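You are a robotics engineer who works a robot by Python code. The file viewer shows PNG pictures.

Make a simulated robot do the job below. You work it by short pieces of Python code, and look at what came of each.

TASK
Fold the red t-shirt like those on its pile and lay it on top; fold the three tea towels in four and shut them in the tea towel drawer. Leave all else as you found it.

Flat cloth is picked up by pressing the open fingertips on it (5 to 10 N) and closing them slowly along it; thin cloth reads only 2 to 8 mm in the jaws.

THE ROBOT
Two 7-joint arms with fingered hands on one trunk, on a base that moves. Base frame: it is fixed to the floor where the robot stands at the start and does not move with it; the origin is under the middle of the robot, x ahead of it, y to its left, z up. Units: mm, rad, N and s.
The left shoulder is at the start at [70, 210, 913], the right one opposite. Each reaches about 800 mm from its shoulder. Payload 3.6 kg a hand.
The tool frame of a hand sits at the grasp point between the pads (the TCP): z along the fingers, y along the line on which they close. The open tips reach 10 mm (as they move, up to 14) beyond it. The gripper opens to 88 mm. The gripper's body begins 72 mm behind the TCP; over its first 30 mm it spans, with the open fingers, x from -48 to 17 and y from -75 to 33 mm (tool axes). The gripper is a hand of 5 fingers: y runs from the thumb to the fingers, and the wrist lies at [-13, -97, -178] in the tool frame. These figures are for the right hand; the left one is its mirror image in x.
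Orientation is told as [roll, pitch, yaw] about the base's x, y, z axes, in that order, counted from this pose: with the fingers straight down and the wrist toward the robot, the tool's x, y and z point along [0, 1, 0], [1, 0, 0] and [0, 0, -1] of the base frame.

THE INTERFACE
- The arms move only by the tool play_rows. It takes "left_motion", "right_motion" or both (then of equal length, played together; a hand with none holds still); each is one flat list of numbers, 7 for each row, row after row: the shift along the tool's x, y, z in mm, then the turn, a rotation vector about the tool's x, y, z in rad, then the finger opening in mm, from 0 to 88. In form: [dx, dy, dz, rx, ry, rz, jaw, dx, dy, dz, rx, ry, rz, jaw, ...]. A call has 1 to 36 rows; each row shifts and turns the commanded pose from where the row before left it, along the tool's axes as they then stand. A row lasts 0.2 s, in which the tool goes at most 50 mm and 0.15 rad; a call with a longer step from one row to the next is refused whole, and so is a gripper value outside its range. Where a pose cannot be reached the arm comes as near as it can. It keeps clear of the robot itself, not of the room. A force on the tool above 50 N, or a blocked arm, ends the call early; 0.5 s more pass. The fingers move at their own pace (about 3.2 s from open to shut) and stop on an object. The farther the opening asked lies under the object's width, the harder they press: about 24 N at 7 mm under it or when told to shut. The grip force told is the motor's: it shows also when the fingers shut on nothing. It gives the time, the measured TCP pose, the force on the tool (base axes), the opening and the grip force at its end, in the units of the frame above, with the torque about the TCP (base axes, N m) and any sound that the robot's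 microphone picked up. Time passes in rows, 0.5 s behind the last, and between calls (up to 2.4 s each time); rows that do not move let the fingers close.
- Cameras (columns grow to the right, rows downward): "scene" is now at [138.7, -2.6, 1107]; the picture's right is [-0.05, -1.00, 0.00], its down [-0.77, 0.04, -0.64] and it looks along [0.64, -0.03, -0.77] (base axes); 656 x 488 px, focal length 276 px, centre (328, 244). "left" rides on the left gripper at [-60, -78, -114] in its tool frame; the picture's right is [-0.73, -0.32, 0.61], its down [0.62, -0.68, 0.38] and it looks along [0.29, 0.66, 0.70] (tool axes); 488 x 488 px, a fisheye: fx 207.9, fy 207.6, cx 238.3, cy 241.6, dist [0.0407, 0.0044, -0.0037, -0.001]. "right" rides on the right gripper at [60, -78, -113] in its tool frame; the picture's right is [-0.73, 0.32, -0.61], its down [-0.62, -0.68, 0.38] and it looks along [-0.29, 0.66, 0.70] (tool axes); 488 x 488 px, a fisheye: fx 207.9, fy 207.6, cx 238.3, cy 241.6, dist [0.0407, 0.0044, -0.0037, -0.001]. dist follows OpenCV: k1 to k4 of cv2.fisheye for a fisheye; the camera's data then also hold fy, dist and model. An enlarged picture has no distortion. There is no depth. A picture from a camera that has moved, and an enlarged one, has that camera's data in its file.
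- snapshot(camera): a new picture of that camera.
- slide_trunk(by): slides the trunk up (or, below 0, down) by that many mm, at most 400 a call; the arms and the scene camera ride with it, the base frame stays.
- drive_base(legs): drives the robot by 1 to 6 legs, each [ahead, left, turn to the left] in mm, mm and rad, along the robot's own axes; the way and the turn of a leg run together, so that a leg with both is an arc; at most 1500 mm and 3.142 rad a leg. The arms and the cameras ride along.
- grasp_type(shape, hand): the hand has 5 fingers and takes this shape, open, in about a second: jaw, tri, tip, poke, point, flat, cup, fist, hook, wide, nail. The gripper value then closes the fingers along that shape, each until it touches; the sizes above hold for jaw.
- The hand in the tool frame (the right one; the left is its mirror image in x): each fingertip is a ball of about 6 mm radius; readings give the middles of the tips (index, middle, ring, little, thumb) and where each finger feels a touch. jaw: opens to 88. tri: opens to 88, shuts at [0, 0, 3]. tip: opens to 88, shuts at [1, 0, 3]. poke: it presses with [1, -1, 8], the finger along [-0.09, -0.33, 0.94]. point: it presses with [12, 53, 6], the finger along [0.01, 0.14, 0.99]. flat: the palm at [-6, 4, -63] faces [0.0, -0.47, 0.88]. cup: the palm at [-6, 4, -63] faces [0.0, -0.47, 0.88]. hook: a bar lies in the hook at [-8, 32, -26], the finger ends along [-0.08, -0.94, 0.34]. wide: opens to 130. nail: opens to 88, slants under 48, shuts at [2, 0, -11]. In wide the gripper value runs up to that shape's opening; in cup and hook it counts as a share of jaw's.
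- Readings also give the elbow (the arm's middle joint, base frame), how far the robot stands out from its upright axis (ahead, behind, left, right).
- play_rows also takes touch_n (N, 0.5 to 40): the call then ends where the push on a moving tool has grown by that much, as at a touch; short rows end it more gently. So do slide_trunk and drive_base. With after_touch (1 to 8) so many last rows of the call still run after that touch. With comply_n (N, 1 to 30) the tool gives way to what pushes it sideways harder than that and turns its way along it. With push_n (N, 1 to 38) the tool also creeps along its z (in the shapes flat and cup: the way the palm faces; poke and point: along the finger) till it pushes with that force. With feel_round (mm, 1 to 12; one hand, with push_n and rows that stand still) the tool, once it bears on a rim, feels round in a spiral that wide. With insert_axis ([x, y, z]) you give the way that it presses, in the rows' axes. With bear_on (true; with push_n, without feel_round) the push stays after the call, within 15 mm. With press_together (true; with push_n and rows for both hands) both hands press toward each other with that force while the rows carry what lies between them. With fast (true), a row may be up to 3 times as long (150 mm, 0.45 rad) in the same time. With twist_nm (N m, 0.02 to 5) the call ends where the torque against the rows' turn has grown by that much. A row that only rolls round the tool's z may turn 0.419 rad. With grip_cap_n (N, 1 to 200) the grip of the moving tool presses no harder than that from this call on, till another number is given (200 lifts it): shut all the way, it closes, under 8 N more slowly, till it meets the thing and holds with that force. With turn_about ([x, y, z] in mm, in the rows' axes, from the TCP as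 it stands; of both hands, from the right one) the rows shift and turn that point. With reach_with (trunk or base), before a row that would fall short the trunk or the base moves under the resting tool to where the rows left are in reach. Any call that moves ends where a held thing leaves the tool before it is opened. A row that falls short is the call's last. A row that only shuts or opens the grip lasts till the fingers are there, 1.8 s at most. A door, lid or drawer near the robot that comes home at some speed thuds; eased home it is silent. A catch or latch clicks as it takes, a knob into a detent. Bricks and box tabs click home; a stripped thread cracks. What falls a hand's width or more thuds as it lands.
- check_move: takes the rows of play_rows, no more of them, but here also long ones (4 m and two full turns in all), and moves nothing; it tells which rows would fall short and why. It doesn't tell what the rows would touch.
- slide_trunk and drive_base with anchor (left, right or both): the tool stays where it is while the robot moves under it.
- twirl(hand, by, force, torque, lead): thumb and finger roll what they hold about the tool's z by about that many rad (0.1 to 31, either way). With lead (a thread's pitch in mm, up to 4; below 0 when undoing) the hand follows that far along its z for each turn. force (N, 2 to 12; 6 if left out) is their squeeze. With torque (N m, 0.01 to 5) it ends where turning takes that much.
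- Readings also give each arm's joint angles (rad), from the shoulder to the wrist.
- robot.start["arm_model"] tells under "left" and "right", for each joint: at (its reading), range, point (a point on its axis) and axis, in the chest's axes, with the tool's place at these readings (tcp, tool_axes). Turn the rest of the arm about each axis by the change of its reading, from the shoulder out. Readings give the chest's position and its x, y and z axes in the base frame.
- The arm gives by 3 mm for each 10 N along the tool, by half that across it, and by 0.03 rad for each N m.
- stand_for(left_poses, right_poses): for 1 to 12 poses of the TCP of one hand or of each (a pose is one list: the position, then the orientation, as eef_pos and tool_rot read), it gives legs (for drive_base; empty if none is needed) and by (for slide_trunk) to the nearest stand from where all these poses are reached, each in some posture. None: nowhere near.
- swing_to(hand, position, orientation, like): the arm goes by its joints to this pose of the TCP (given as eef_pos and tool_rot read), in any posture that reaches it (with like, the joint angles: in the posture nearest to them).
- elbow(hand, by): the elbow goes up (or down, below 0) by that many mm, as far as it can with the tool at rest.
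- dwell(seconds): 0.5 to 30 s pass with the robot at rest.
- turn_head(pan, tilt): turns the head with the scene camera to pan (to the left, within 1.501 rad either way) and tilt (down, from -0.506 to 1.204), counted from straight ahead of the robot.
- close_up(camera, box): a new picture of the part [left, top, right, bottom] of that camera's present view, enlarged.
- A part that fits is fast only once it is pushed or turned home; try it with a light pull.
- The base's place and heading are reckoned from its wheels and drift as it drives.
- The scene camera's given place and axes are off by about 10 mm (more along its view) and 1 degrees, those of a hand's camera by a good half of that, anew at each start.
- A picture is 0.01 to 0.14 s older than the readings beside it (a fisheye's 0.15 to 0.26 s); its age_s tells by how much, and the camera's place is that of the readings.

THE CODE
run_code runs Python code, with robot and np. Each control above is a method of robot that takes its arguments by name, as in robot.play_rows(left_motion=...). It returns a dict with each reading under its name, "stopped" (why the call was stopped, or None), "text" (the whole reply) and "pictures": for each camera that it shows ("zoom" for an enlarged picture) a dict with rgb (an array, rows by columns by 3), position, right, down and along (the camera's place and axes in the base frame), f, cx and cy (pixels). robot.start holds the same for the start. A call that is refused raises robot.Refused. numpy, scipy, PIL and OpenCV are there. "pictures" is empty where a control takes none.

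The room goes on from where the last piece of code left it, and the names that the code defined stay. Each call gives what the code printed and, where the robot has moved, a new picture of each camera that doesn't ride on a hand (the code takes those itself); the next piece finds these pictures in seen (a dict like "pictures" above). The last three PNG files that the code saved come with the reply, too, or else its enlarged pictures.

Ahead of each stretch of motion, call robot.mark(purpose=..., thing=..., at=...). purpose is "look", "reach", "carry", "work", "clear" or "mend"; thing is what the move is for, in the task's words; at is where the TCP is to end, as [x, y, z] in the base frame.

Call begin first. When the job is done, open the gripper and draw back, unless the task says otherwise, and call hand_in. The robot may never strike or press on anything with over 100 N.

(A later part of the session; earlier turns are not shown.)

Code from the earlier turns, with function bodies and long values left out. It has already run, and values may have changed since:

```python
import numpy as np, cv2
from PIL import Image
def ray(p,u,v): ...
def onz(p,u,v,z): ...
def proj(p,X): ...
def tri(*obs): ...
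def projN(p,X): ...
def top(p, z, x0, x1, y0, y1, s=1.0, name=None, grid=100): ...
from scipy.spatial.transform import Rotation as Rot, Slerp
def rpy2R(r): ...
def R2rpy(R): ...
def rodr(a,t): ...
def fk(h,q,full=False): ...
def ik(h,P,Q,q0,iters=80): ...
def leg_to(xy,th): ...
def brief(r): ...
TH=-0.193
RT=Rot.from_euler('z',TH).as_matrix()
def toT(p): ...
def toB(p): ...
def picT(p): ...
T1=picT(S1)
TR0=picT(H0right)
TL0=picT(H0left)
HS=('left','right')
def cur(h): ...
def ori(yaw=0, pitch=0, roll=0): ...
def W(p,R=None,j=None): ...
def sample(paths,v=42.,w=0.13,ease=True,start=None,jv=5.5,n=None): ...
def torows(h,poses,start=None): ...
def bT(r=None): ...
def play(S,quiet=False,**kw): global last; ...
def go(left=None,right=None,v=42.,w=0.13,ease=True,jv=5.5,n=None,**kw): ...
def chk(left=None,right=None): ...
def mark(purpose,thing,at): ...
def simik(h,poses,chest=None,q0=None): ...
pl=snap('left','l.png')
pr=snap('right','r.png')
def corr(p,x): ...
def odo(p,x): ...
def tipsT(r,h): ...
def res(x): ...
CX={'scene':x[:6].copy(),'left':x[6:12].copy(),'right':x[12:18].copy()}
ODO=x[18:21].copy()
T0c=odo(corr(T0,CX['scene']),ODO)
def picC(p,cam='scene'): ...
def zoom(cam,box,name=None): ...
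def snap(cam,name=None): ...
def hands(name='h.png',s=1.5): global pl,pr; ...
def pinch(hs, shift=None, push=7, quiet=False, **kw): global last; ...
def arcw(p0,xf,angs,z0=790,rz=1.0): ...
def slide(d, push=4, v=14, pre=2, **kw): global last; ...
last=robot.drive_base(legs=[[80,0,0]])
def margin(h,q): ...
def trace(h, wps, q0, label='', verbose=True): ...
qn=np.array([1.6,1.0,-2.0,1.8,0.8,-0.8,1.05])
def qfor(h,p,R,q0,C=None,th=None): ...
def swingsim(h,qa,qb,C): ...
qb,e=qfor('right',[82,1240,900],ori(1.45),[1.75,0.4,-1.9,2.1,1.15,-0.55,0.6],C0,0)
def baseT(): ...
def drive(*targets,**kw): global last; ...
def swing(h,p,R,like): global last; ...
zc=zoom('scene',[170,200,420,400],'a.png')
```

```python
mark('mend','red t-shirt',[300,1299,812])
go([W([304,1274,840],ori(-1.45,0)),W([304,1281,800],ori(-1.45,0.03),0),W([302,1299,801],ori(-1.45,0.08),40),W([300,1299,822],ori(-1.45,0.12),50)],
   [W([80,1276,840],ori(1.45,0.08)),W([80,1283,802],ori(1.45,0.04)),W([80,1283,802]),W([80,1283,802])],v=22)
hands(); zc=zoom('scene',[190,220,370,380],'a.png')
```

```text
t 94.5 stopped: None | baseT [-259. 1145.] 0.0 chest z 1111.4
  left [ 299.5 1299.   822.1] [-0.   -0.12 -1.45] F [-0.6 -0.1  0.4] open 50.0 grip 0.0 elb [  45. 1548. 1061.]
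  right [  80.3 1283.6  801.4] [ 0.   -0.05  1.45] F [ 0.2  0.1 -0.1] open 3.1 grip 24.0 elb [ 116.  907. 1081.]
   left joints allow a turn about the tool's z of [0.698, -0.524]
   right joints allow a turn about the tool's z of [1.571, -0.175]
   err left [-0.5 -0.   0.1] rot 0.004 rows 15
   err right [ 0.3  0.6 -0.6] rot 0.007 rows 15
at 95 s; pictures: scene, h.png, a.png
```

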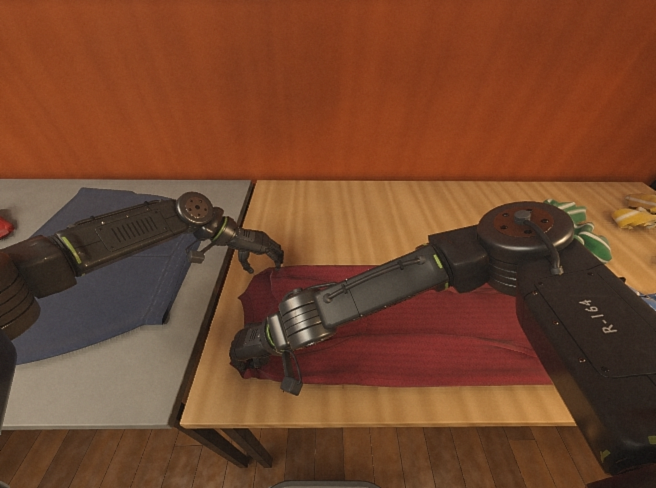

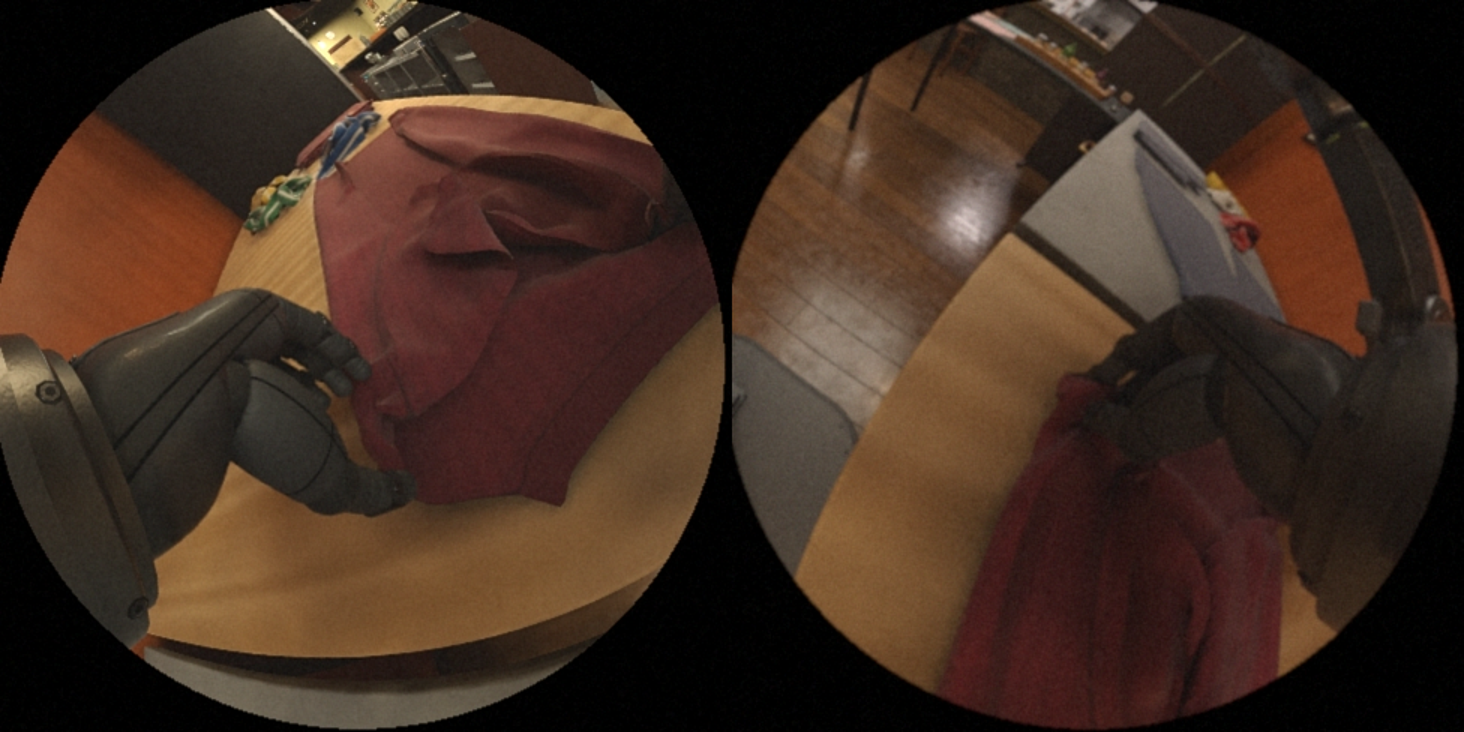

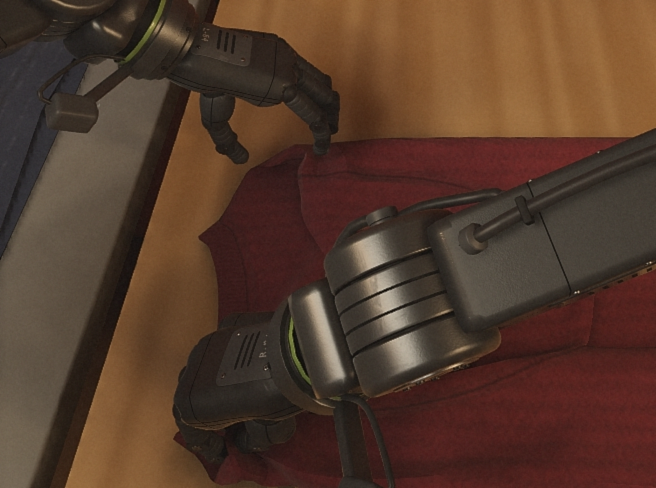

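```python
def mk(im,x1,y1,s,pts,col=(0,255,0)):
    for p in pts: cv2.circle(im,(int((y1-p[1])*s),int((x1-p[0])*s)),int(6*s),col,1)
    return im
def tips_at(h,p,R,j):
    sg=1 if h=='right' else -1; g=j/2+6
    return [np.array(p,float)+R@np.array(t) for t in ([5*sg,g,3],[-9*sg,g,3],[-23*sg,g,0],[0,-g,2])]
zl=zoom('left',[200,220,400,380])
a=top(zl,785,200,380,1200,1380,3.0,grid=20); b=top(zc,785,200,380,1200,1380,3.0,grid=20)
cand=tips_at('left',[294,1288,792],ori(-1.45,0.12),50)
Image.fromarray(np.hstack([mk(a,380,1380,3,cand),mk(b,380,1380,3,cand)])).save('a.png')
```

```text
at 95 s; pictures: a.png
```

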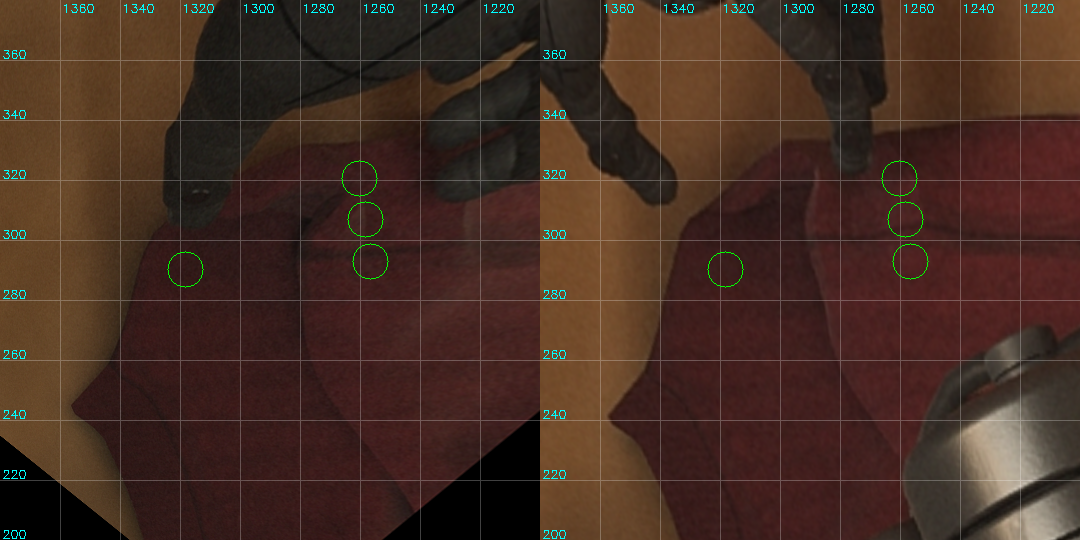

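```python
go([W([296,1294,806],ori(-1.45,0.1),50),W([296,1294,785])],v=[6,4],ease=False,touch_n=3)
pinch(['left'],{'left':0.7},push=9)
print(last['left_fingertips'])
if last['left_opening']>3:
    mark('work','red t-shirt',[300,1255,890])
    go([W([300,1272,840],ori(-1.45,0)),W([300,1255,890],ori(-1.45,-0.05))],[W([80,1276,840],ori(1.45,0.08)),W([80,1258,888],ori(1.45,0.15))],v=22)
hands(); zc=zoom('scene',[170,200,420,400],'a.png')
```

```text
t 96.9 stopped: stopped in row 8 (left hand): the force on the tool changed by as much as was asked; the commanded pose now lies on the row's line, as far along as the tool got | baseT [-259. 1145.] 0.0 chest z 1111.1
  left [ 296.7 1294.   794.3] [ 0.   -0.1  -1.45] F [-0.2  0.5  1.6] open 50.0 grip 0.0 elb [  48. 1542. 1053.]
  right [  80.3 1283.6  801.3] [ 0.   -0.05  1.45] F [-0.2  0.2  0.2] open 3.1 grip 24.2 elb [ 116.  907. 1081.]
   left joints allow a turn about the tool's z of [0.698, -0.524]
   stopped in row 8 (left hand) the force on the tool changed by as much as was asked; the commanded pose now lies on the row's line, as far along as the tool got
   err left [0.7 0.  9.3] rot 0.001 rows 9
t 100.4 stopped: None | baseT [-259. 1145.] 0.0 chest z 1111.2
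  left [ 297.8 1277.3  791.1] [ 0.   -0.11 -1.45] F [-1.6  2.   9.5] open 9.1 grip 24.2 elb [  54. 1533. 1048.]
  right [  79.8 1283.5  801.6] [ 0.   -0.05  1.45] F [-0.2  0.3 -0.2] open 3.1 grip 24.0 elb [ 116.  907. 1081.]
   left_mean force [-0.49, 2.13, 8.69]
   right_mean force [0.13, 0.25, 0.14]
   left joints allow a turn about the tool's z of [0.698, -0.524]
[[-5.1, 10.2, 3.9], [10.1, 10.4, 2.0], [24.4, 7.8, 0.9], [36.0, 8.5, -10.6], [-0.6, -2.8, -0.7]]
t 102.2 stopped: None | baseT [-259. 1145.] 0.0 chest z 1111.6
  left [ 301.3 1254.2  885.6] [ 0.    0.06 -1.45] F [-0.2  0.1 -0.7] open 5.2 grip 24.0 elb [  71. 1519. 1116.]
  right [  80.3 1257.6  888.5] [-0.   -0.15  1.45] F [ 0.1  0.3 -0.3] open 3.1 grip 24.3 elb [ 107.  853. 1128.]
   left joints allow a turn about the tool's z of [0.698, -2.793]
   right joints allow a turn about the tool's z of [2.269, -0.175]
   err left [ 1.3 -0.8 -4.4] rot 0.006 rows 6
   err right [ 0.3 -0.4  0.5] rot 0.006 rows 6
at 102 s; pictures: scene, h.png, a.png
```

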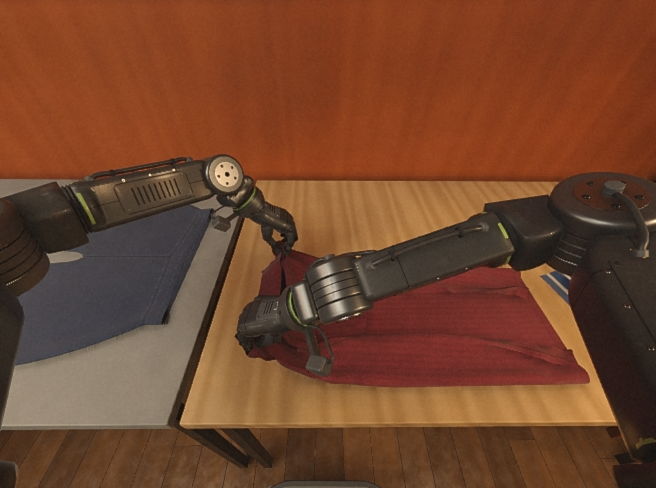

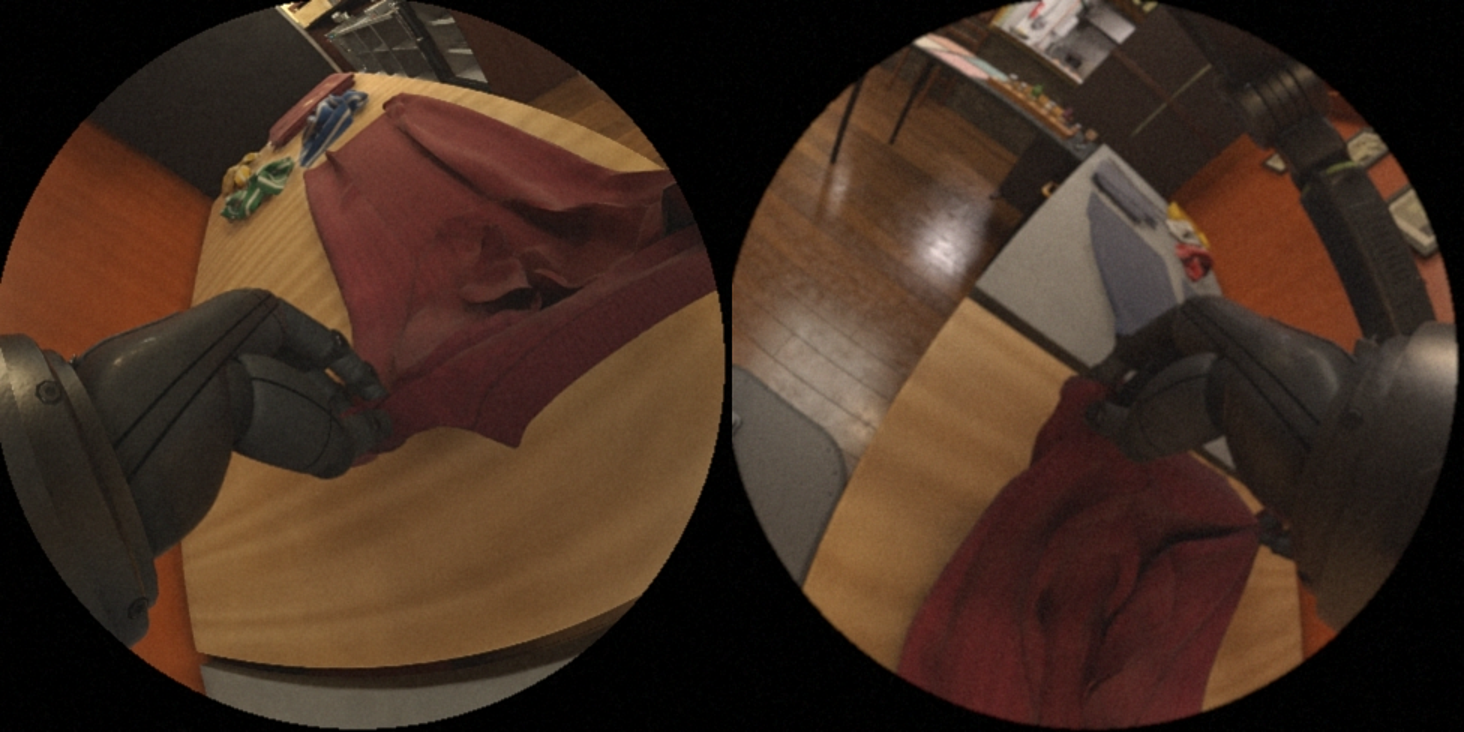

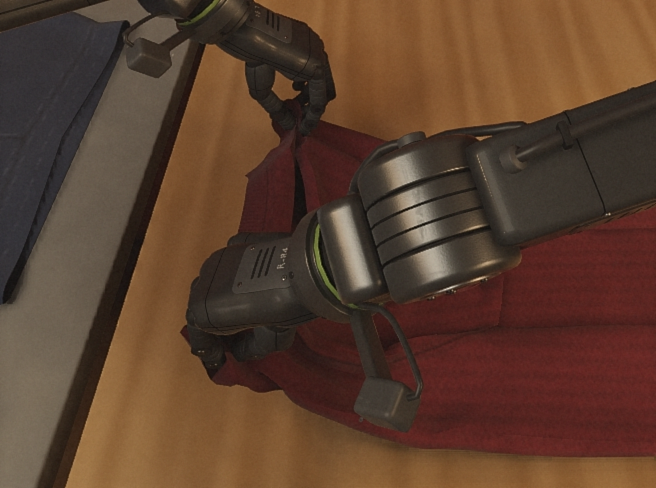

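```python
LW=[W([301,1222,945],ori(-1.45,-0.1)),W([301,1180,995],ori(-1.45,-0.2))]
RW=[W([80,1222,945],ori(1.45,0.28)),W([80,1180,995],ori(1.45,0.4))]
D=385
LW2=[W([301,745+D,920],ori(-1.45,-0.3)),W([301,712+D,830],ori(-1.45,-0.45))]
RW2=[W([80,745+D,920],ori(1.45,0.5)),W([80,712+D,830],ori(1.45,0.6))]
q=chk(LW+LW2,RW+RW2)
if 'fall short' not in q['text']:
    mark('work','red t-shirt',[301,712,830])
    go(LW,RW,v=28)
    b=baseT(); drive((b[0],b[1]-D,0))
    hands(); zc=zoom('scene',[100,150,500,450],'a.png')
```

```text
every row is in reach
left fingertips at the last pose, as now bent (base frame): [[1076.0, 984.0, 823.0], [1093.0, 985.0, 825.0], [1106.0, 987.0, 827.0], [1118.0, 980.0, 837.0], [1080.0, 994.0, 831.0]]
right fingertips at the last pose, as now bent (base frame): [[863.0, 1045.0, 833.0], [881.0, 1040.0, 832.0], [890.0, 1029.0, 830.0], [901.0, 1021.0, 840.0], [869.0, 1035.0, 833.0]]
t 105.1 stopped: None | baseT [-259. 1145.] 0.0 chest z 1112.2
  left [ 300.9 1180.4  995.1] [ 0.    0.2  -1.45] F [ 0.  -0.6 -0.8] open 5.2 grip 24.1 elb [  95. 1449. 1183.]
  right [  80.6 1179.5  995. ] [ 0.01 -0.4   1.45] F [-0.  -0.5 -0.9] open 3.1 grip 24.2 elb [  37.  737. 1182.]
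   left joints allow a turn about the tool's z of [0.349, -2.443]
   right joints allow a turn about the tool's z of [0.0, 0.0]
   err left [-0.1  0.4  0.1] rot 0.003 rows 6
   err right [ 0.6 -0.5  0. ] rot 0.009 rows 6
t 107.6 stopped: None | baseT [-262.  768.] 0.007 chest z 1112.2
  left [299.3 808.9 994.9] [ 0.    0.2  -1.45] F [-0.  -0.8 -0.2] open 4.9 grip 24.7 elb [  93. 1075. 1183.]
  right [ 79.3 807.6 994.5] [ 0.01 -0.39  1.45] F [-0.1 -0.4 -0.3] open 3.1 grip 24.1 elb [  37.  363. 1181.]
at 108 s; pictures: scene, h.png, a.png
```

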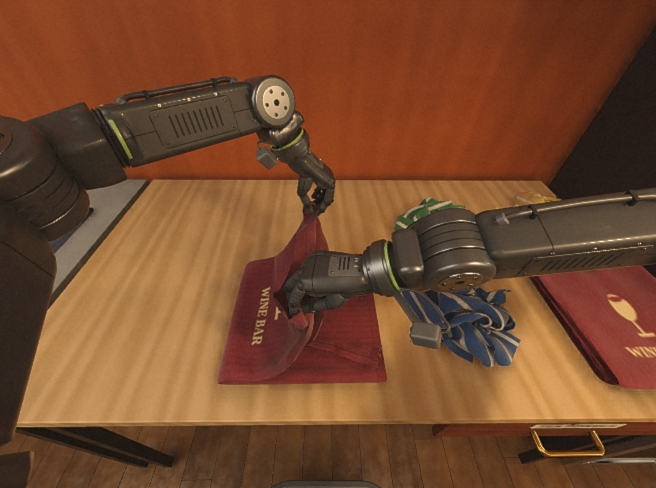

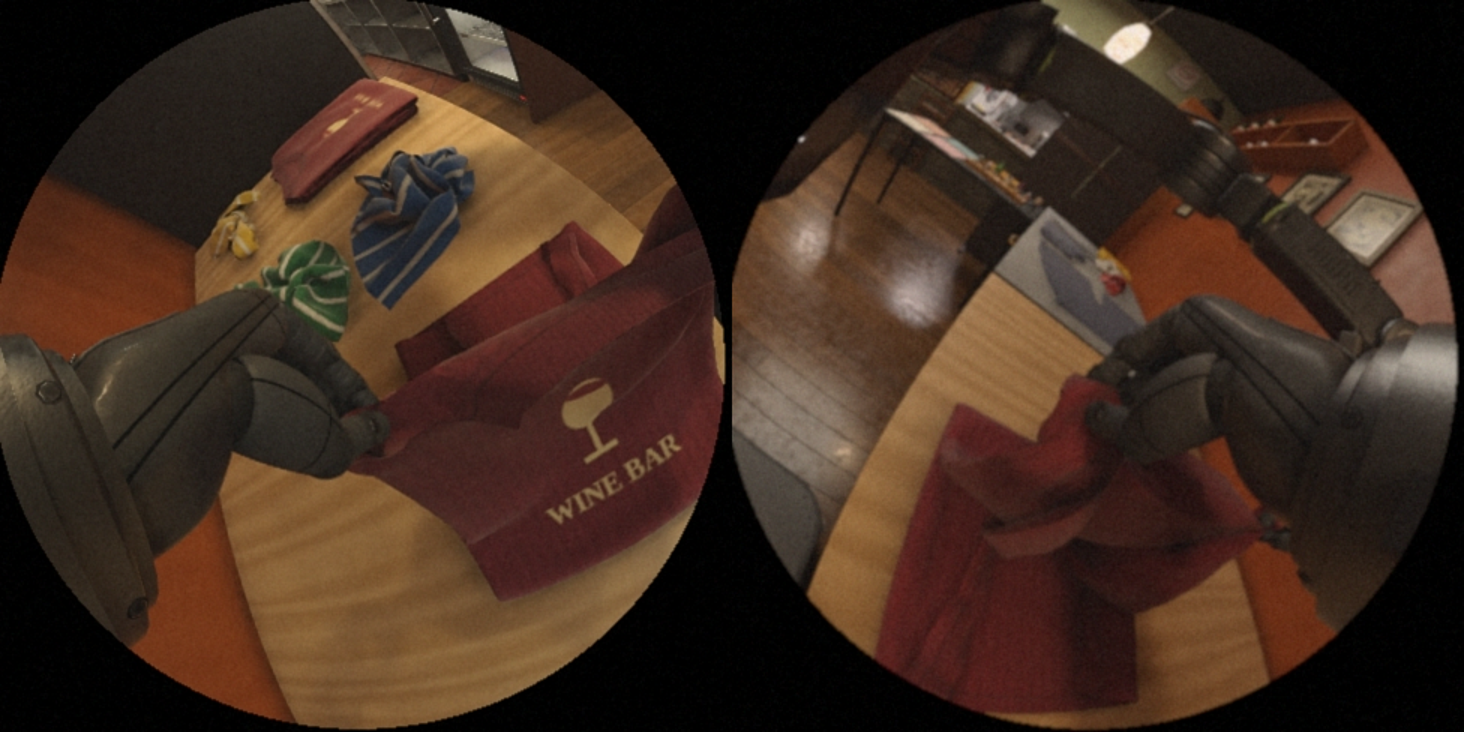

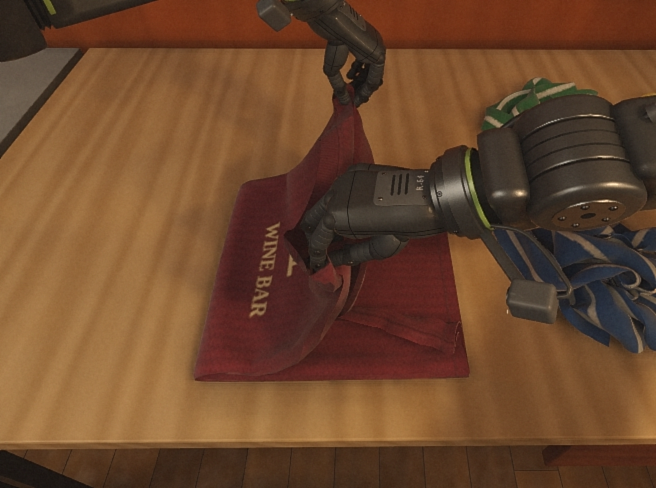

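```python
hN=onz(zc,469,376,785); fN=onz(zc,195,378,788); fF=onz(zc,240,184,790)
print('hem near',hN,'fold near',fN,'fold far',fF,'hem far',onz(pl,396/1.5,345/1.5,788),'hem near L',onz(pl,572/1.5,222/1.5,788))
yh=hN[1]; dx=hN[0]-62
LW=[W([300+dx,yh+90,920],ori(-1.45,-0.3)),W([300+dx,yh+52,828],ori(-1.45,-0.45))]
RW=[W([80+dx,yh+90,920],ori(1.45,0.5)),W([80+dx,yh+52,828],ori(1.45,0.6))]
q=chk(LW,RW)
if 'fall short' not in q['text']:
    go(LW,RW,v=24)
    hands(); zc=zoom('scene',[170,200,470,425],'a.png'); top(zc,795,0,450,550,1100,1.3,'c.png',grid=50)
```

```text
hem near [ 60.42917219 661.18614594 785.        ] fold near [ 53.52845064 971.91935067 788.        ] fold far [340.6846293  983.60177521 790.        ] hem far [327.08958544 665.89235959 788.        ] hem near L [ 61.80276662 661.12233192 788.        ]
every row is in reach
left fingertips at the last pose, as now bent (base frame): [[1006.0, 606.0, 820.0], [1016.0, 608.0, 823.0], [1030.0, 609.0, 825.0], [1042.0, 602.0, 834.0], [1007.0, 616.0, 829.0]]
right fingertips at the last pose, as now bent (base frame): [[788.0, 667.0, 831.0], [805.0, 662.0, 830.0], [814.0, 651.0, 828.0], [825.0, 643.0, 839.0], [793.0, 657.0, 831.0]]
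t 114.4 stopped: None | baseT [-262.  767.] 0.007 chest z 1112.5
  left [298.3 710.6 828. ] [ 0.    0.46 -1.45] F [ 0.7 -1.  -0.6] open 4.5 grip 23.8 elb [ 112.  930. 1100.]
  right [ 78.9 712.1 828.1] [ 0.   -0.6   1.45] F [-0.6 -1.1  0.5] open 3.1 grip 23.6 elb [ -74.  292. 1011.]
   left joints allow a turn about the tool's z of [0.175, -1.745]
   right joints allow a turn about the tool's z of [1.047, -3.84]
   err left [-0.1 -2.6  0. ] rot 0.007 rows 10
   err right [ 0.5 -1.1  0.1] rot 0.005 rows 10
at 115 s; pictures: scene, h.png, a.png, c.png
```

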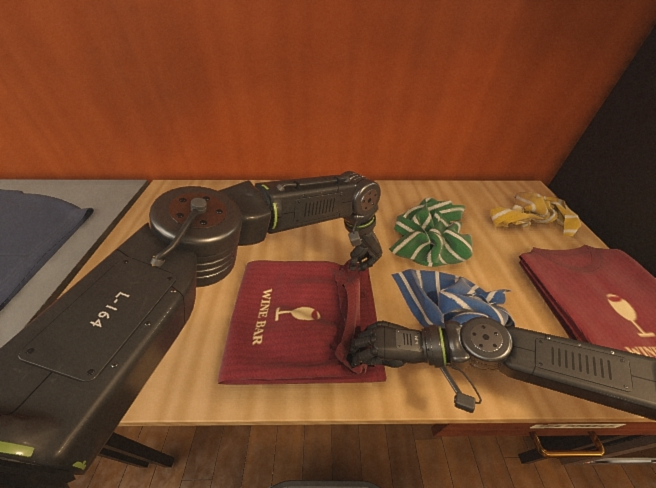

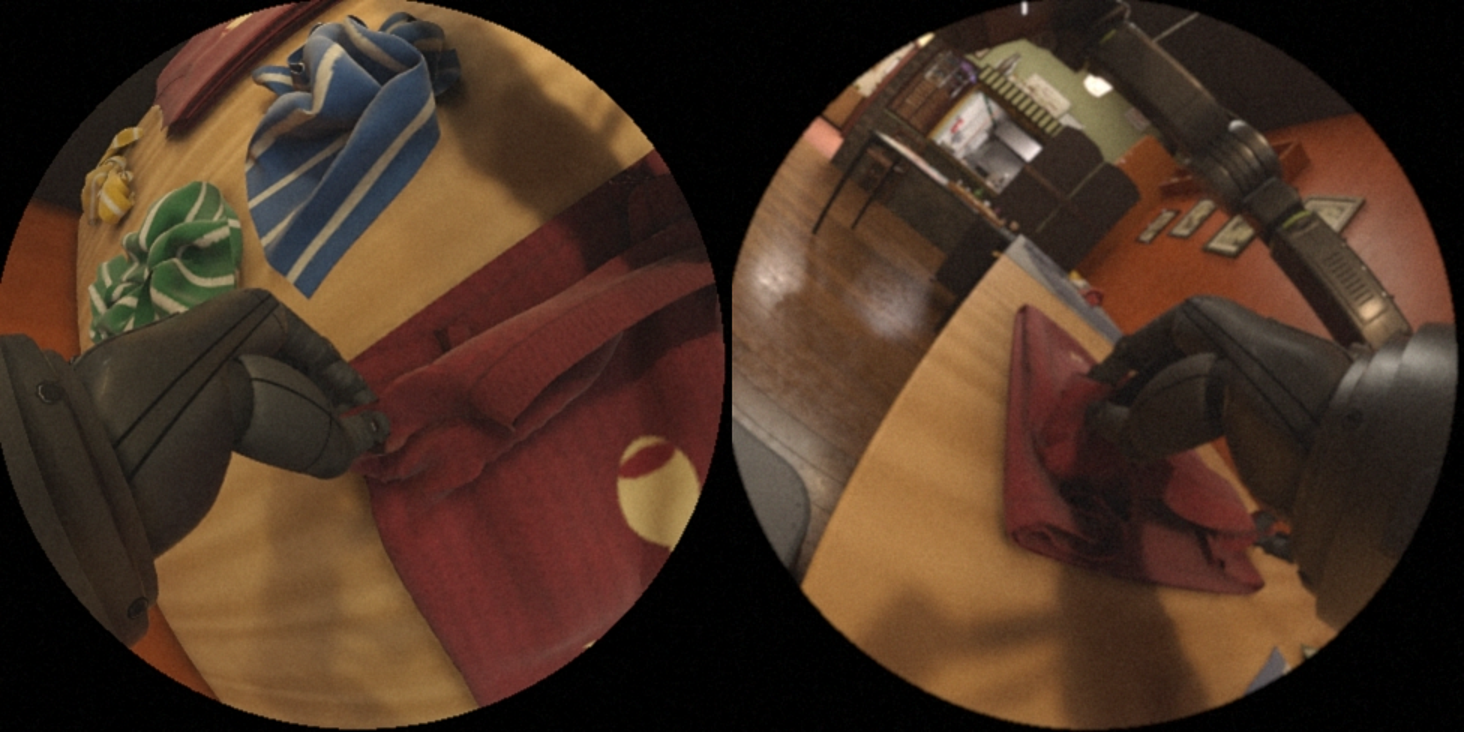

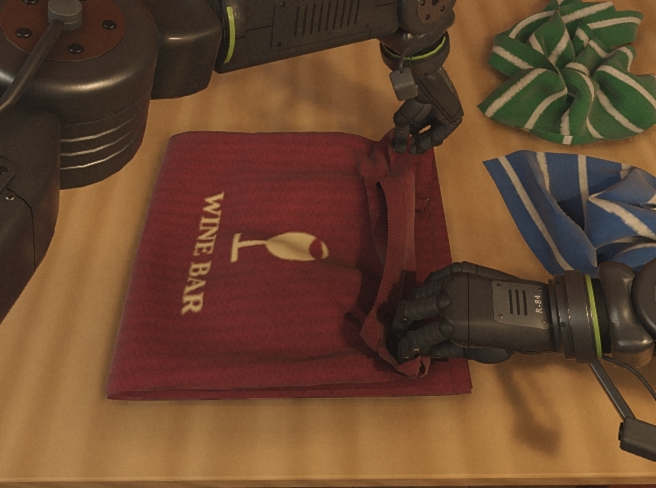

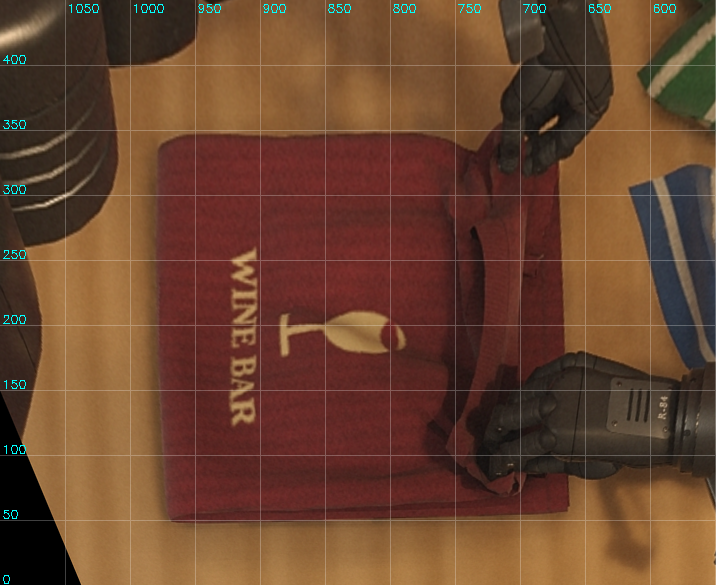

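```python
LW=[W([299,706,818],ori(-1.45,-0.35),0),W([299,697,816],ori(-1.45,-0.25),22),W([299,638,811],ori(-1.45,-0.05),26),W([299,632,862],ori(-1.3,0.05),50)]
RW=[W([79,706,818],ori(1.45,0.45),0),W([79,697,816],ori(1.45,0.3),22),W([79,638,811],ori(1.4,0.05),26),W([85,632,862],ori(1.2,0.0),50)]
q=chk(LW,RW)
if 'fall short' not in q['text']:
    mark('clear','red t-shirt',[299,632,862])
    go(LW,RW,v=[8,5,10,22])
    hands(); zc=zoom('scene',[170,200,470,425],'a.png'); top(zc,795,0,450,550,1100,1.3,'c.png',grid=50)
```

```text
every row is in reach
left fingertips at the last pose, as now bent (base frame): [[993.0, 526.0, 860.0], [1002.0, 530.0, 861.0], [1016.0, 535.0, 861.0], [1028.0, 534.0, 872.0], [991.0, 539.0, 862.0]]
right fingertips at the last pose, as now bent (base frame): [[781.0, 588.0, 859.0], [797.0, 578.0, 858.0], [803.0, 566.0, 861.0], [815.0, 561.0, 872.0], [785.0, 579.0, 864.0]]
t 122.6 stopped: None | baseT [-262.  767.] 0.007 chest z 1111.6
  left [299.  632.9 862.1] [-0.   -0.05 -1.3 ] F [-0.9  0.2  0. ] open 50.4 grip 0.0 elb [ 115.  977. 1078.]
  right [ 84.9 632.1 862. ] [-0.   0.   1.2] F [ 0.   0.  -0.3] open 48.6 grip 0.0 elb [ -57.  281. 1116.]
   left joints allow a turn about the tool's z of [0.698, -1.92]
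   right joints allow a turn about the tool's z of [0.175, -3.491]
   err left [-0.   0.9  0.1] rot 0.007 rows 17
   err right [-0.1  0.1  0. ] rot 0.005 rows 17
at 123 s; pictures: scene, h.png, a.png, c.png
```

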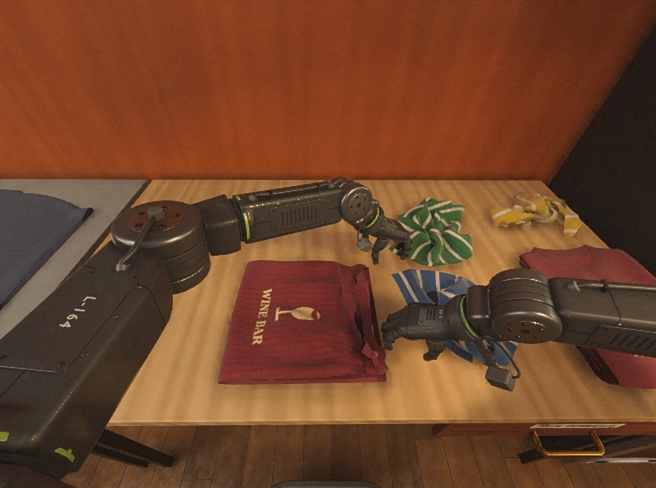

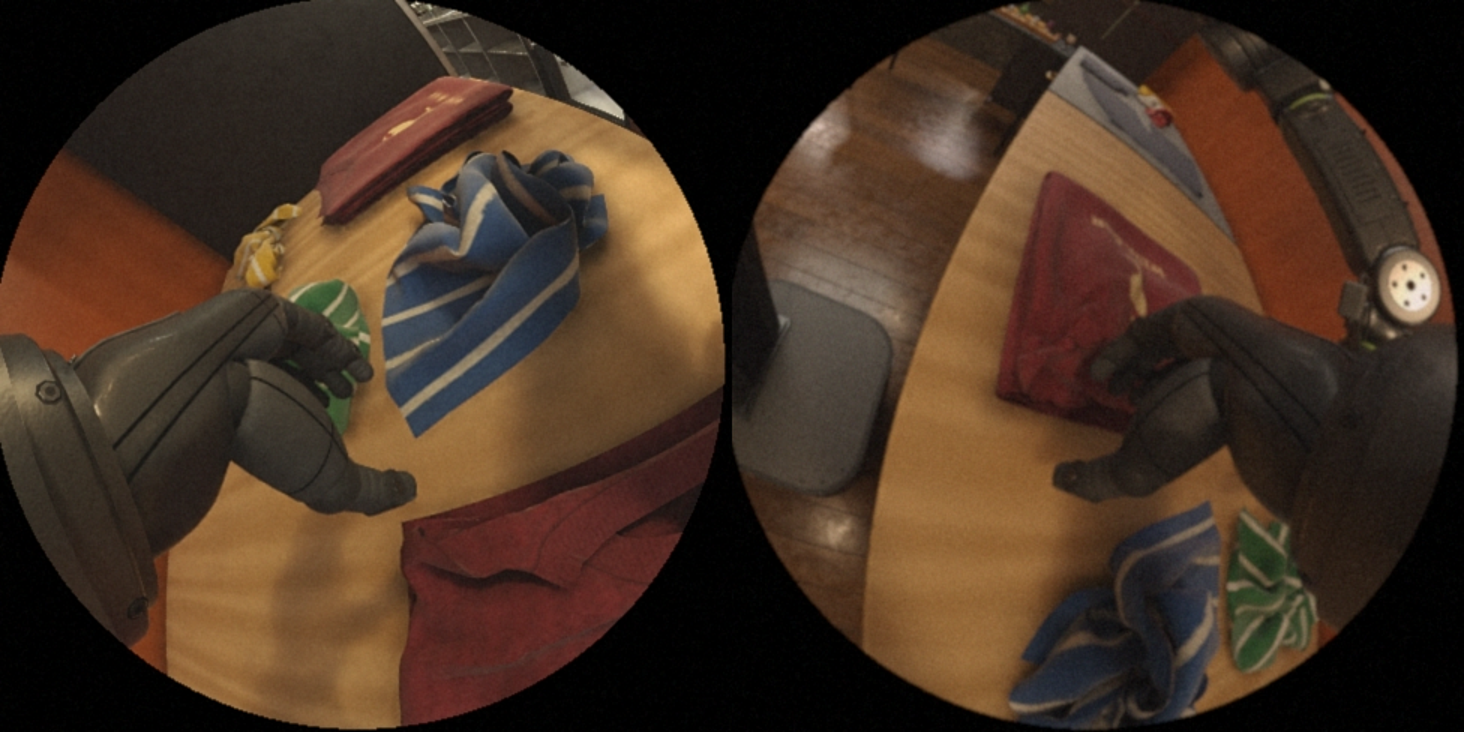

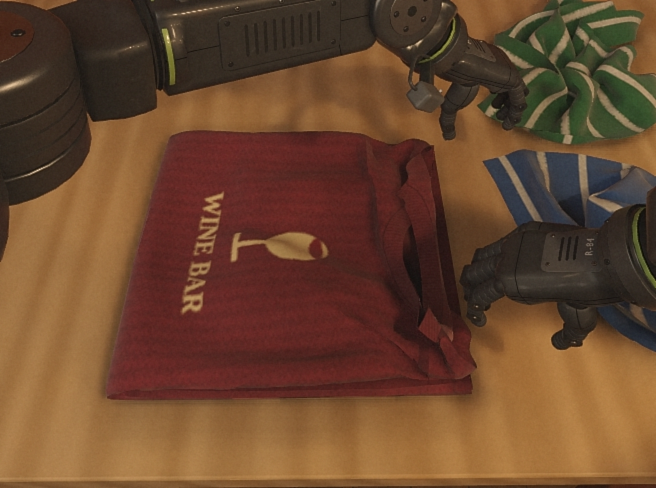

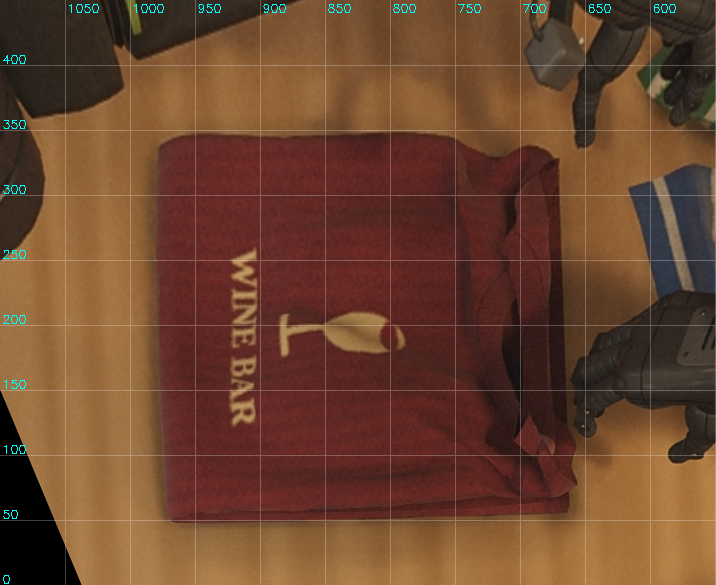

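```python
za=zoom('scene',[310,250,420,395],'a.png'); zl=zoom('left',[250,250,488,460],'b.png'); zp=zoom('scene',[480,215,656,400],'c.png')
```

```text
at 123 s; pictures: a.png, b.png, c.png
```

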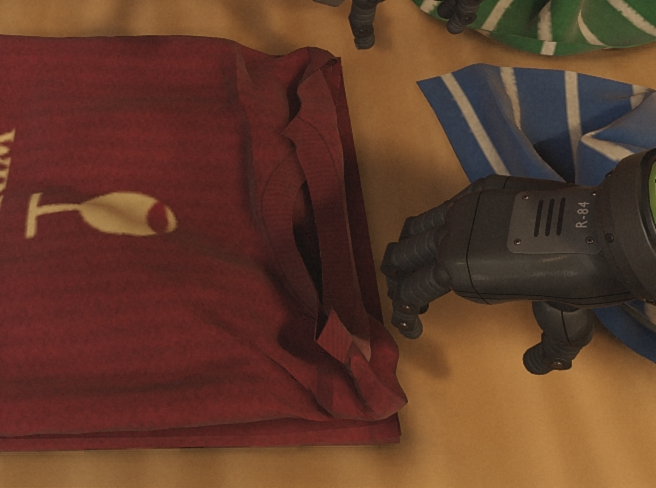

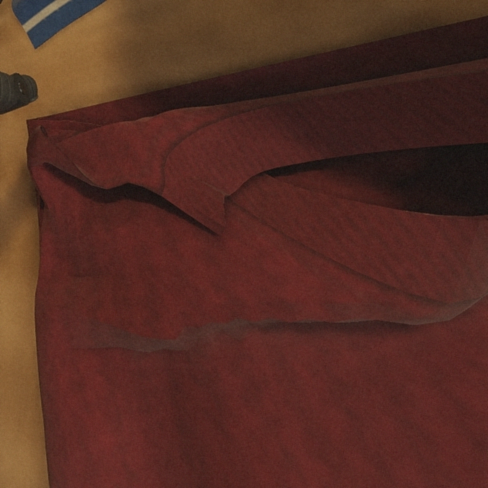

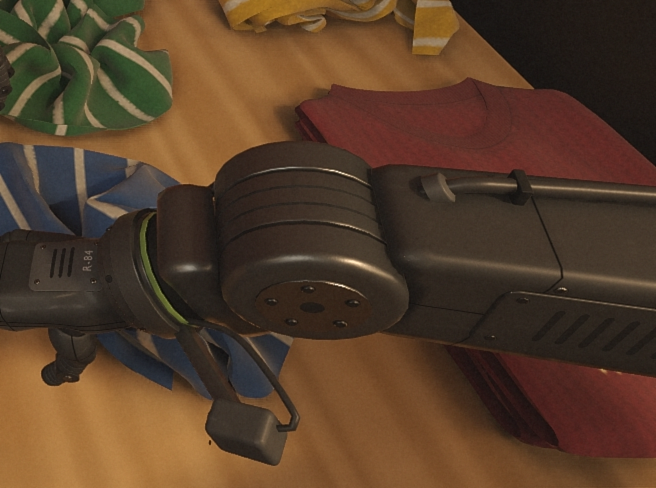

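```python
T1c=odo(corr(T1,CX['scene']),ODO); TR0c=odo(corr(TR0,CX['right']),ODO); TL0c=odo(corr(TL0,CX['left']),ODO)
print('fridge floor pts',[onz(T0c,*uv,0).round(0) for uv in ((345,322),(357,331),(497,347))])
print('fridge edge',tri((T0c,380,40),(T1c,640,325)), [onz(T0c,*uv,z).round(0) for uv,z in (((366,140),850),((381,30),1000))])
# vertical-edge fit: rays along the left edge of the fridge frame
for nm,ptsx in (('left edge',[(345,320),(355,230),(368,120),(384,0)]),('right edge of frame',[(358,320),(380,200),(400,95),(421,0)])):
    A=[];b=[]
    for uv in ptsx:
        o,d=ray(T0c,*uv); print(nm,uv,'azimuth',round(np.arctan2(d[1],d[0]),3),'y at x=-30:',round(o[1]+d[1]/d[0]*(-30-o[0])),'y at x=0:',round(o[1]+d[1]/d[0]*(0-o[0])))
Sx=snap('scene')
print('back corner wall/fridge', onz(Sx,549,181,780), [ (lambda o,d:(o+d*(765-o[0])/d[0]).round(0))(*ray(Sx,*uv)) for uv in ((556,176),(610,90),(655,25))])
for z in (805,812,820): print(z,'pile',[onz(zp,*uv,z).round(0) for uv in ((300,101),(332,85),(468,78),(555,90),(556,452))])
print(tri((zp,468,78),(T0c,180+354/2.98,30+185/2.98)), tri((zp,332,85),(T0c,180+213/2.98,30+170/2.98)), tri((zp,332,85),(T1c,330+326/2.343,140+134/2.343)))
top(T0c,812,0,450,-100,350,1.5,'a.png',grid=50); top(TR0c,812,0,450,-100,350,1.5,'b.png',grid=50); top(T1c,812,0,450,-100,350,1.5,'c.png',grid=50);
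```

```text
fridge floor pts [array([ 78., -68.,   0.]), array([  47., -122.,    0.]), array([  69., -691.,    0.])]
fridge edge (array([-358.1,  -46.1, 1093.7]), [20.2, 20.2]) [array([ 56., -63., 850.]), array([ 147.,  -65., 1000.])]
left edge (345, 320) azimuth -0.006 y at x=-30: -66 y at x=0: -66
left edge (355, 230) azimuth 0.002 y at x=-30: -63 y at x=0: -63
left edge (368, 120) azimuth 0.004 y at x=-30: -62 y at x=0: -62
left edge (384, 0) azimuth -0.0 y at x=-30: -64 y at x=0: -64
right edge of frame (358, 320) azimuth -0.109 y at x=-30: -109 y at x=0: -112
right edge of frame (380, 200) azimuth -0.094 y at x=-30: -103 y at x=0: -105
right edge of frame (400, 95) azimuth -0.091 y at x=-30: -101 y at x=0: -104
right edge of frame (421, 0) azimuth -0.097 y at x=-30: -104 y at x=0: -107
back corner wall/fridge [760.91923557 -31.86682096 780.        ] [array([765., -49., 799.]), array([ 765.,  -38., 1081.]), array([ 765.,  -42., 1230.])]
805 pile [array([372., 271., 805.]), array([395., 227., 805.]), array([407.,  83., 805.]), array([391.,   6., 805.]), array([ 49., 254., 805.])]
812 pile [array([365., 277., 812.]), array([388., 235., 812.]), array([400.,  92., 812.]), array([384.,  16., 812.]), array([ 47., 261., 812.])]
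820 pile [array([358., 285., 820.]), array([380., 243., 820.]), array([392., 102., 820.]), array([377.,  28., 820.]), array([ 44., 269., 820.])]
(array([365.2, 133. , 823.4]), [18.1, 18.1]) (array([355.7, 266.4, 826.7]), [13.8, 13.8]) (array([351.1, 271.1, 828.4]), [16.1, 16.1])
at 123 s; pictures: a.png, b.png, c.png
```

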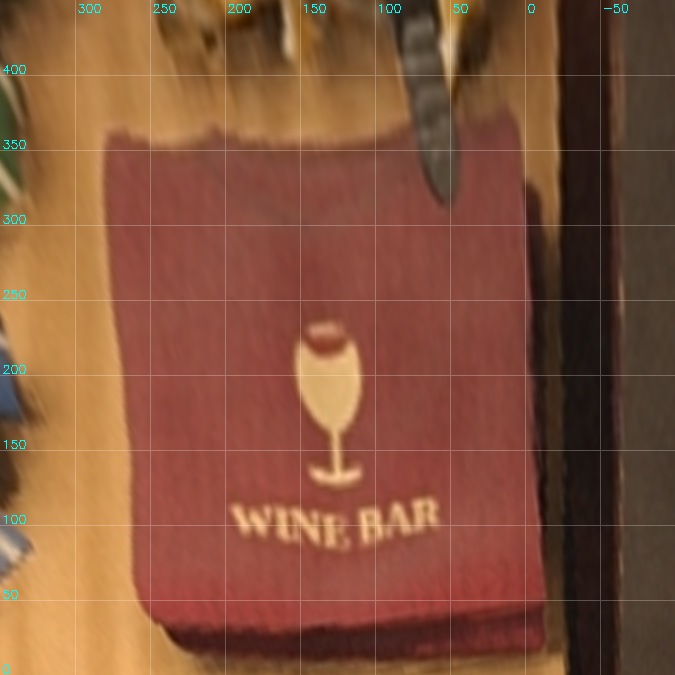

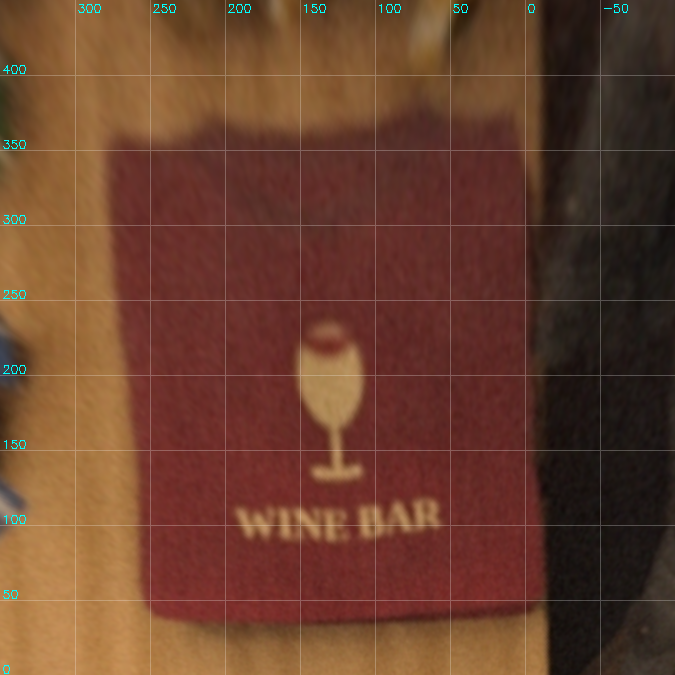

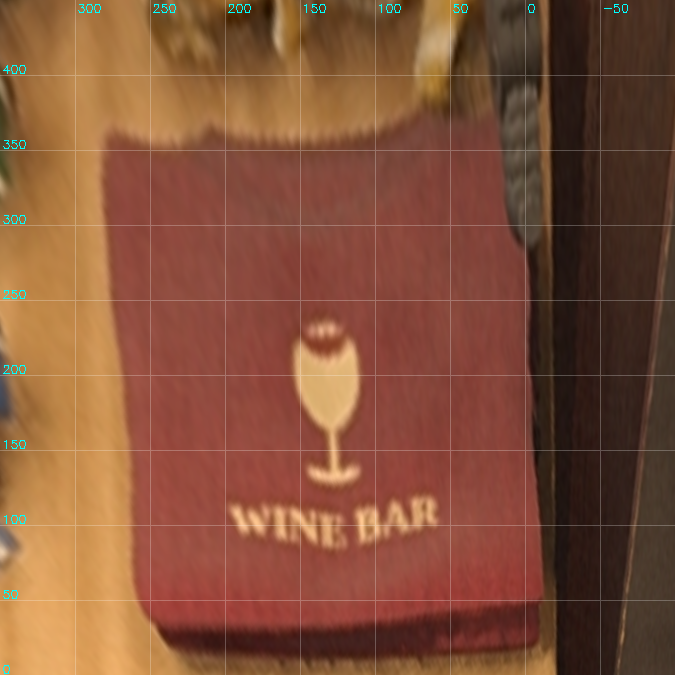

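```python
def equiv(wps,B):
    # poses as they would stand to the robot at base B, moved to the present base
    b=baseT(); A=Rot.from_euler('z',b[2]-B[2]).as_matrix(); out=[]
    for p,R,j in wps:
        out.append((A@(p-np.r_[B[:2],0])+np.r_[b[:2],0], None if R is None else A@R, j))
    return out
def chk1(left=None,right=None,B=None):
    d={}
    for h,p in (('left',left),('right',right)):
        if p:
            if B is not None: p=equiv(p,np.array(B,float))
            R=cur(h)[1]; ps=[]
            for pp,RR,jj in p:
                R=R if RR is None else RR; ps.append((pp,R,30))
            d[h+'_motion']=torows(h,ps)
    t=robot.check_move(**d)['text']
    return ' | '.join(l[:230] for l in t.split('\n') if 'fingertips' not in l)
for B in ([-262,767,0.007],[-290,900,-0.25],[-290,980,-0.4],[-300,1020,-0.55]):
    for yr in (-1.4,-1.1):
        L=[W([302,690,880],ori(-1.45)),W([302,690,850],ori(-1.45)),W([302,690,795],ori(-1.45))]
        R_=[W([110,600,900],ori(0)),W([85,685,850],ori(yr)),W([85,685,795],ori(yr))]
        print(B,yr,chk1(L,R_,B))
```

```text
[-262, 767, 0.007] -1.4 right hand would fall short: row 1, 2, 3 (row 1: joint 4 at its end (1 is at the shoulder); short by 42.0 mm and 0.908 rad; another posture of the arm reaches the last pose; with reach_with the robot looks for a place from which t
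[-262, 767, 0.007] -1.1 right hand would fall short: row 1, 2, 3 (row 1: joint 4 at its end (1 is at the shoulder); short by 42.0 mm and 0.908 rad; another posture of the arm reaches the last pose; with reach_with the robot looks for a place from which t
[-290, 900, -0.25] -1.4 every row is in reach
[-290, 900, -0.25] -1.1 every row is in reach
[-290, 980, -0.4] -1.4 every row is in reach
[-290, 980, -0.4] -1.1 every row is in reach
[-300, 1020, -0.55] -1.4 every row is in reach
[-300, 1020, -0.55] -1.1 every row is in reach
at 123 s; pictures: scene
```

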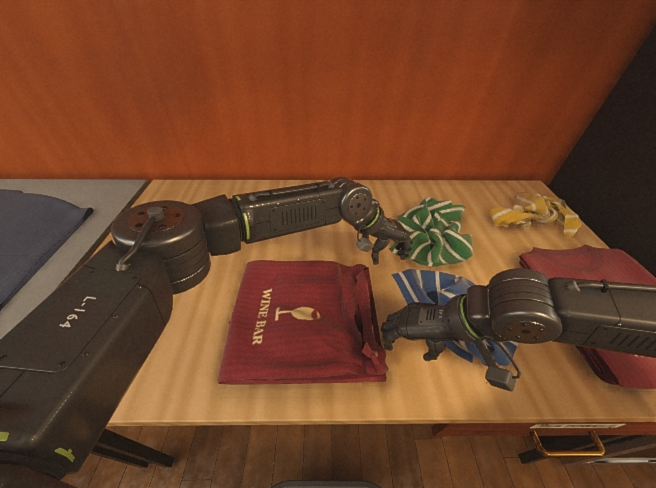

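```python
B1=[-290,900,-0.25]; B2=[-255,500,-0.25]
preL=[W([296,660,890],ori(-1.45,0),50),W([296,690,870],ori(-1.5,-0.08),48)]
preR=[W([90,610,905],ori(0),50),W([88,684,870],ori(-1.45,-0.08),52)]
def pair(c,a,z,pi=0,d=104,tw=(0,0)):
    # a: the way the collar points; left hand on the left of it
    l=np.array([-np.sin(a),np.cos(a)])
    return W([*(np.array(c)+d*l),z],ori(a+tw[0],pi)),W([*(np.array(c)-d*l),z],ori(a+tw[1],pi))
lift=[pair((192,710),-1.57,795,0,tw=(0.07,0.12)),pair((192,725),-1.57,880,0.1,tw=(0.07,0.12)),pair((192,770),-1.4,1000,0.3),pair((160,770),-0.7,1090,0.45),pair((95,760),0.05,1120,0.5,tw=(-0.2,0))]
print(chk1(preL+[a for a,b in lift],preR+[b for a,b in lift],B1))
lay=[pair((75,128),0.05,1110,0.5,tw=(-0.2,0)),pair((130,130),0.05,1040,0.5,tw=(-0.2,0)),pair((230,135),0.05,940,0.3,tw=(-0.2,-0.1)),pair((325,140),0.05,835,0.1,tw=(-0.2,-0.1)),pair((380,143),0.05,835,0.1,tw=(-0.2,-0.1))]
for h,i in (('left',0),('right',1)):
    q0=qn.copy()
    trace(h,[(w[i][0],w[i][1],[B2[0],B2[1],1112],B2[2]) for w in lay],q0)
```

```text
left hand would fall short: row 7 (row 7: joint 4, 6 at its end (1 is at the shoulder); short by 36.0 mm and 0.14 rad; the last pose is in reach with the trunk moved by -50.0 mm; with reach_with the robot looks for a place from wh | right hand would fall short: row 5, 7 (row 5: the arm would meet the robot's body; short by 21.0 mm and 0.035 rad; the last pose is in reach with the trunk moved by -50.0 mm; with reach_with the robot looks for a place from which 
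 left [  70.  232. 1110.] err 0.0 q [ 2.71 -0.37 -1.84  1.73  1.57 -1.38  2.14] elb [ -54.  523. 1360.]
 left [ 125.  234. 1040.] err 1.7 q [ 2.46 -0.37 -1.98  1.76  1.32 -1.38  2.25] elb [   7.  508. 1319.]
 left [225. 239. 940.] err 0.0 q [ 2.15 -0.32 -2.24  1.54  1.23 -1.12  2.13] elb [  73.  510. 1253.]
 left [320. 244. 835.] err 0.1 q [ 1.75 -0.29 -2.37  1.03  1.33 -0.87  1.71] elb [ 114.  511. 1145.]
 left [375. 247. 835.] err 0.0 q [ 1.61 -0.31 -2.34  0.67  1.43 -0.83  1.39] elb [ 112.  505. 1104.]
 right [  80.   24. 1110.] err 0.1 q [ 2.13  1.8  -1.65  2.16  1.61 -0.89  0.12] elb [-350.   -9. 1087.]
 right [ 135.   26. 1040.] err 0.0 q [ 2.01  1.69 -1.84  2.11  1.39 -0.6   0.23] elb [-322.  -19. 1101.]
 right [235.  31. 940.] err 0.0 q [ 1.83  1.25 -1.98  1.8   1.07 -0.54  0.67] elb [-194.  -26. 1132.]
 right [330.  36. 835.] err 0.1 q [ 1.6   0.77 -2.02  1.16  1.54 -0.46  0.32] elb [ -58.   31. 1106.]
 right [385.  39. 835.] err 0.1 q [ 1.48  0.54 -1.86  0.74  1.8  -0.54 -0.04] elb [  -8.   80. 1078.]
at 123 s; pictures: scene
```

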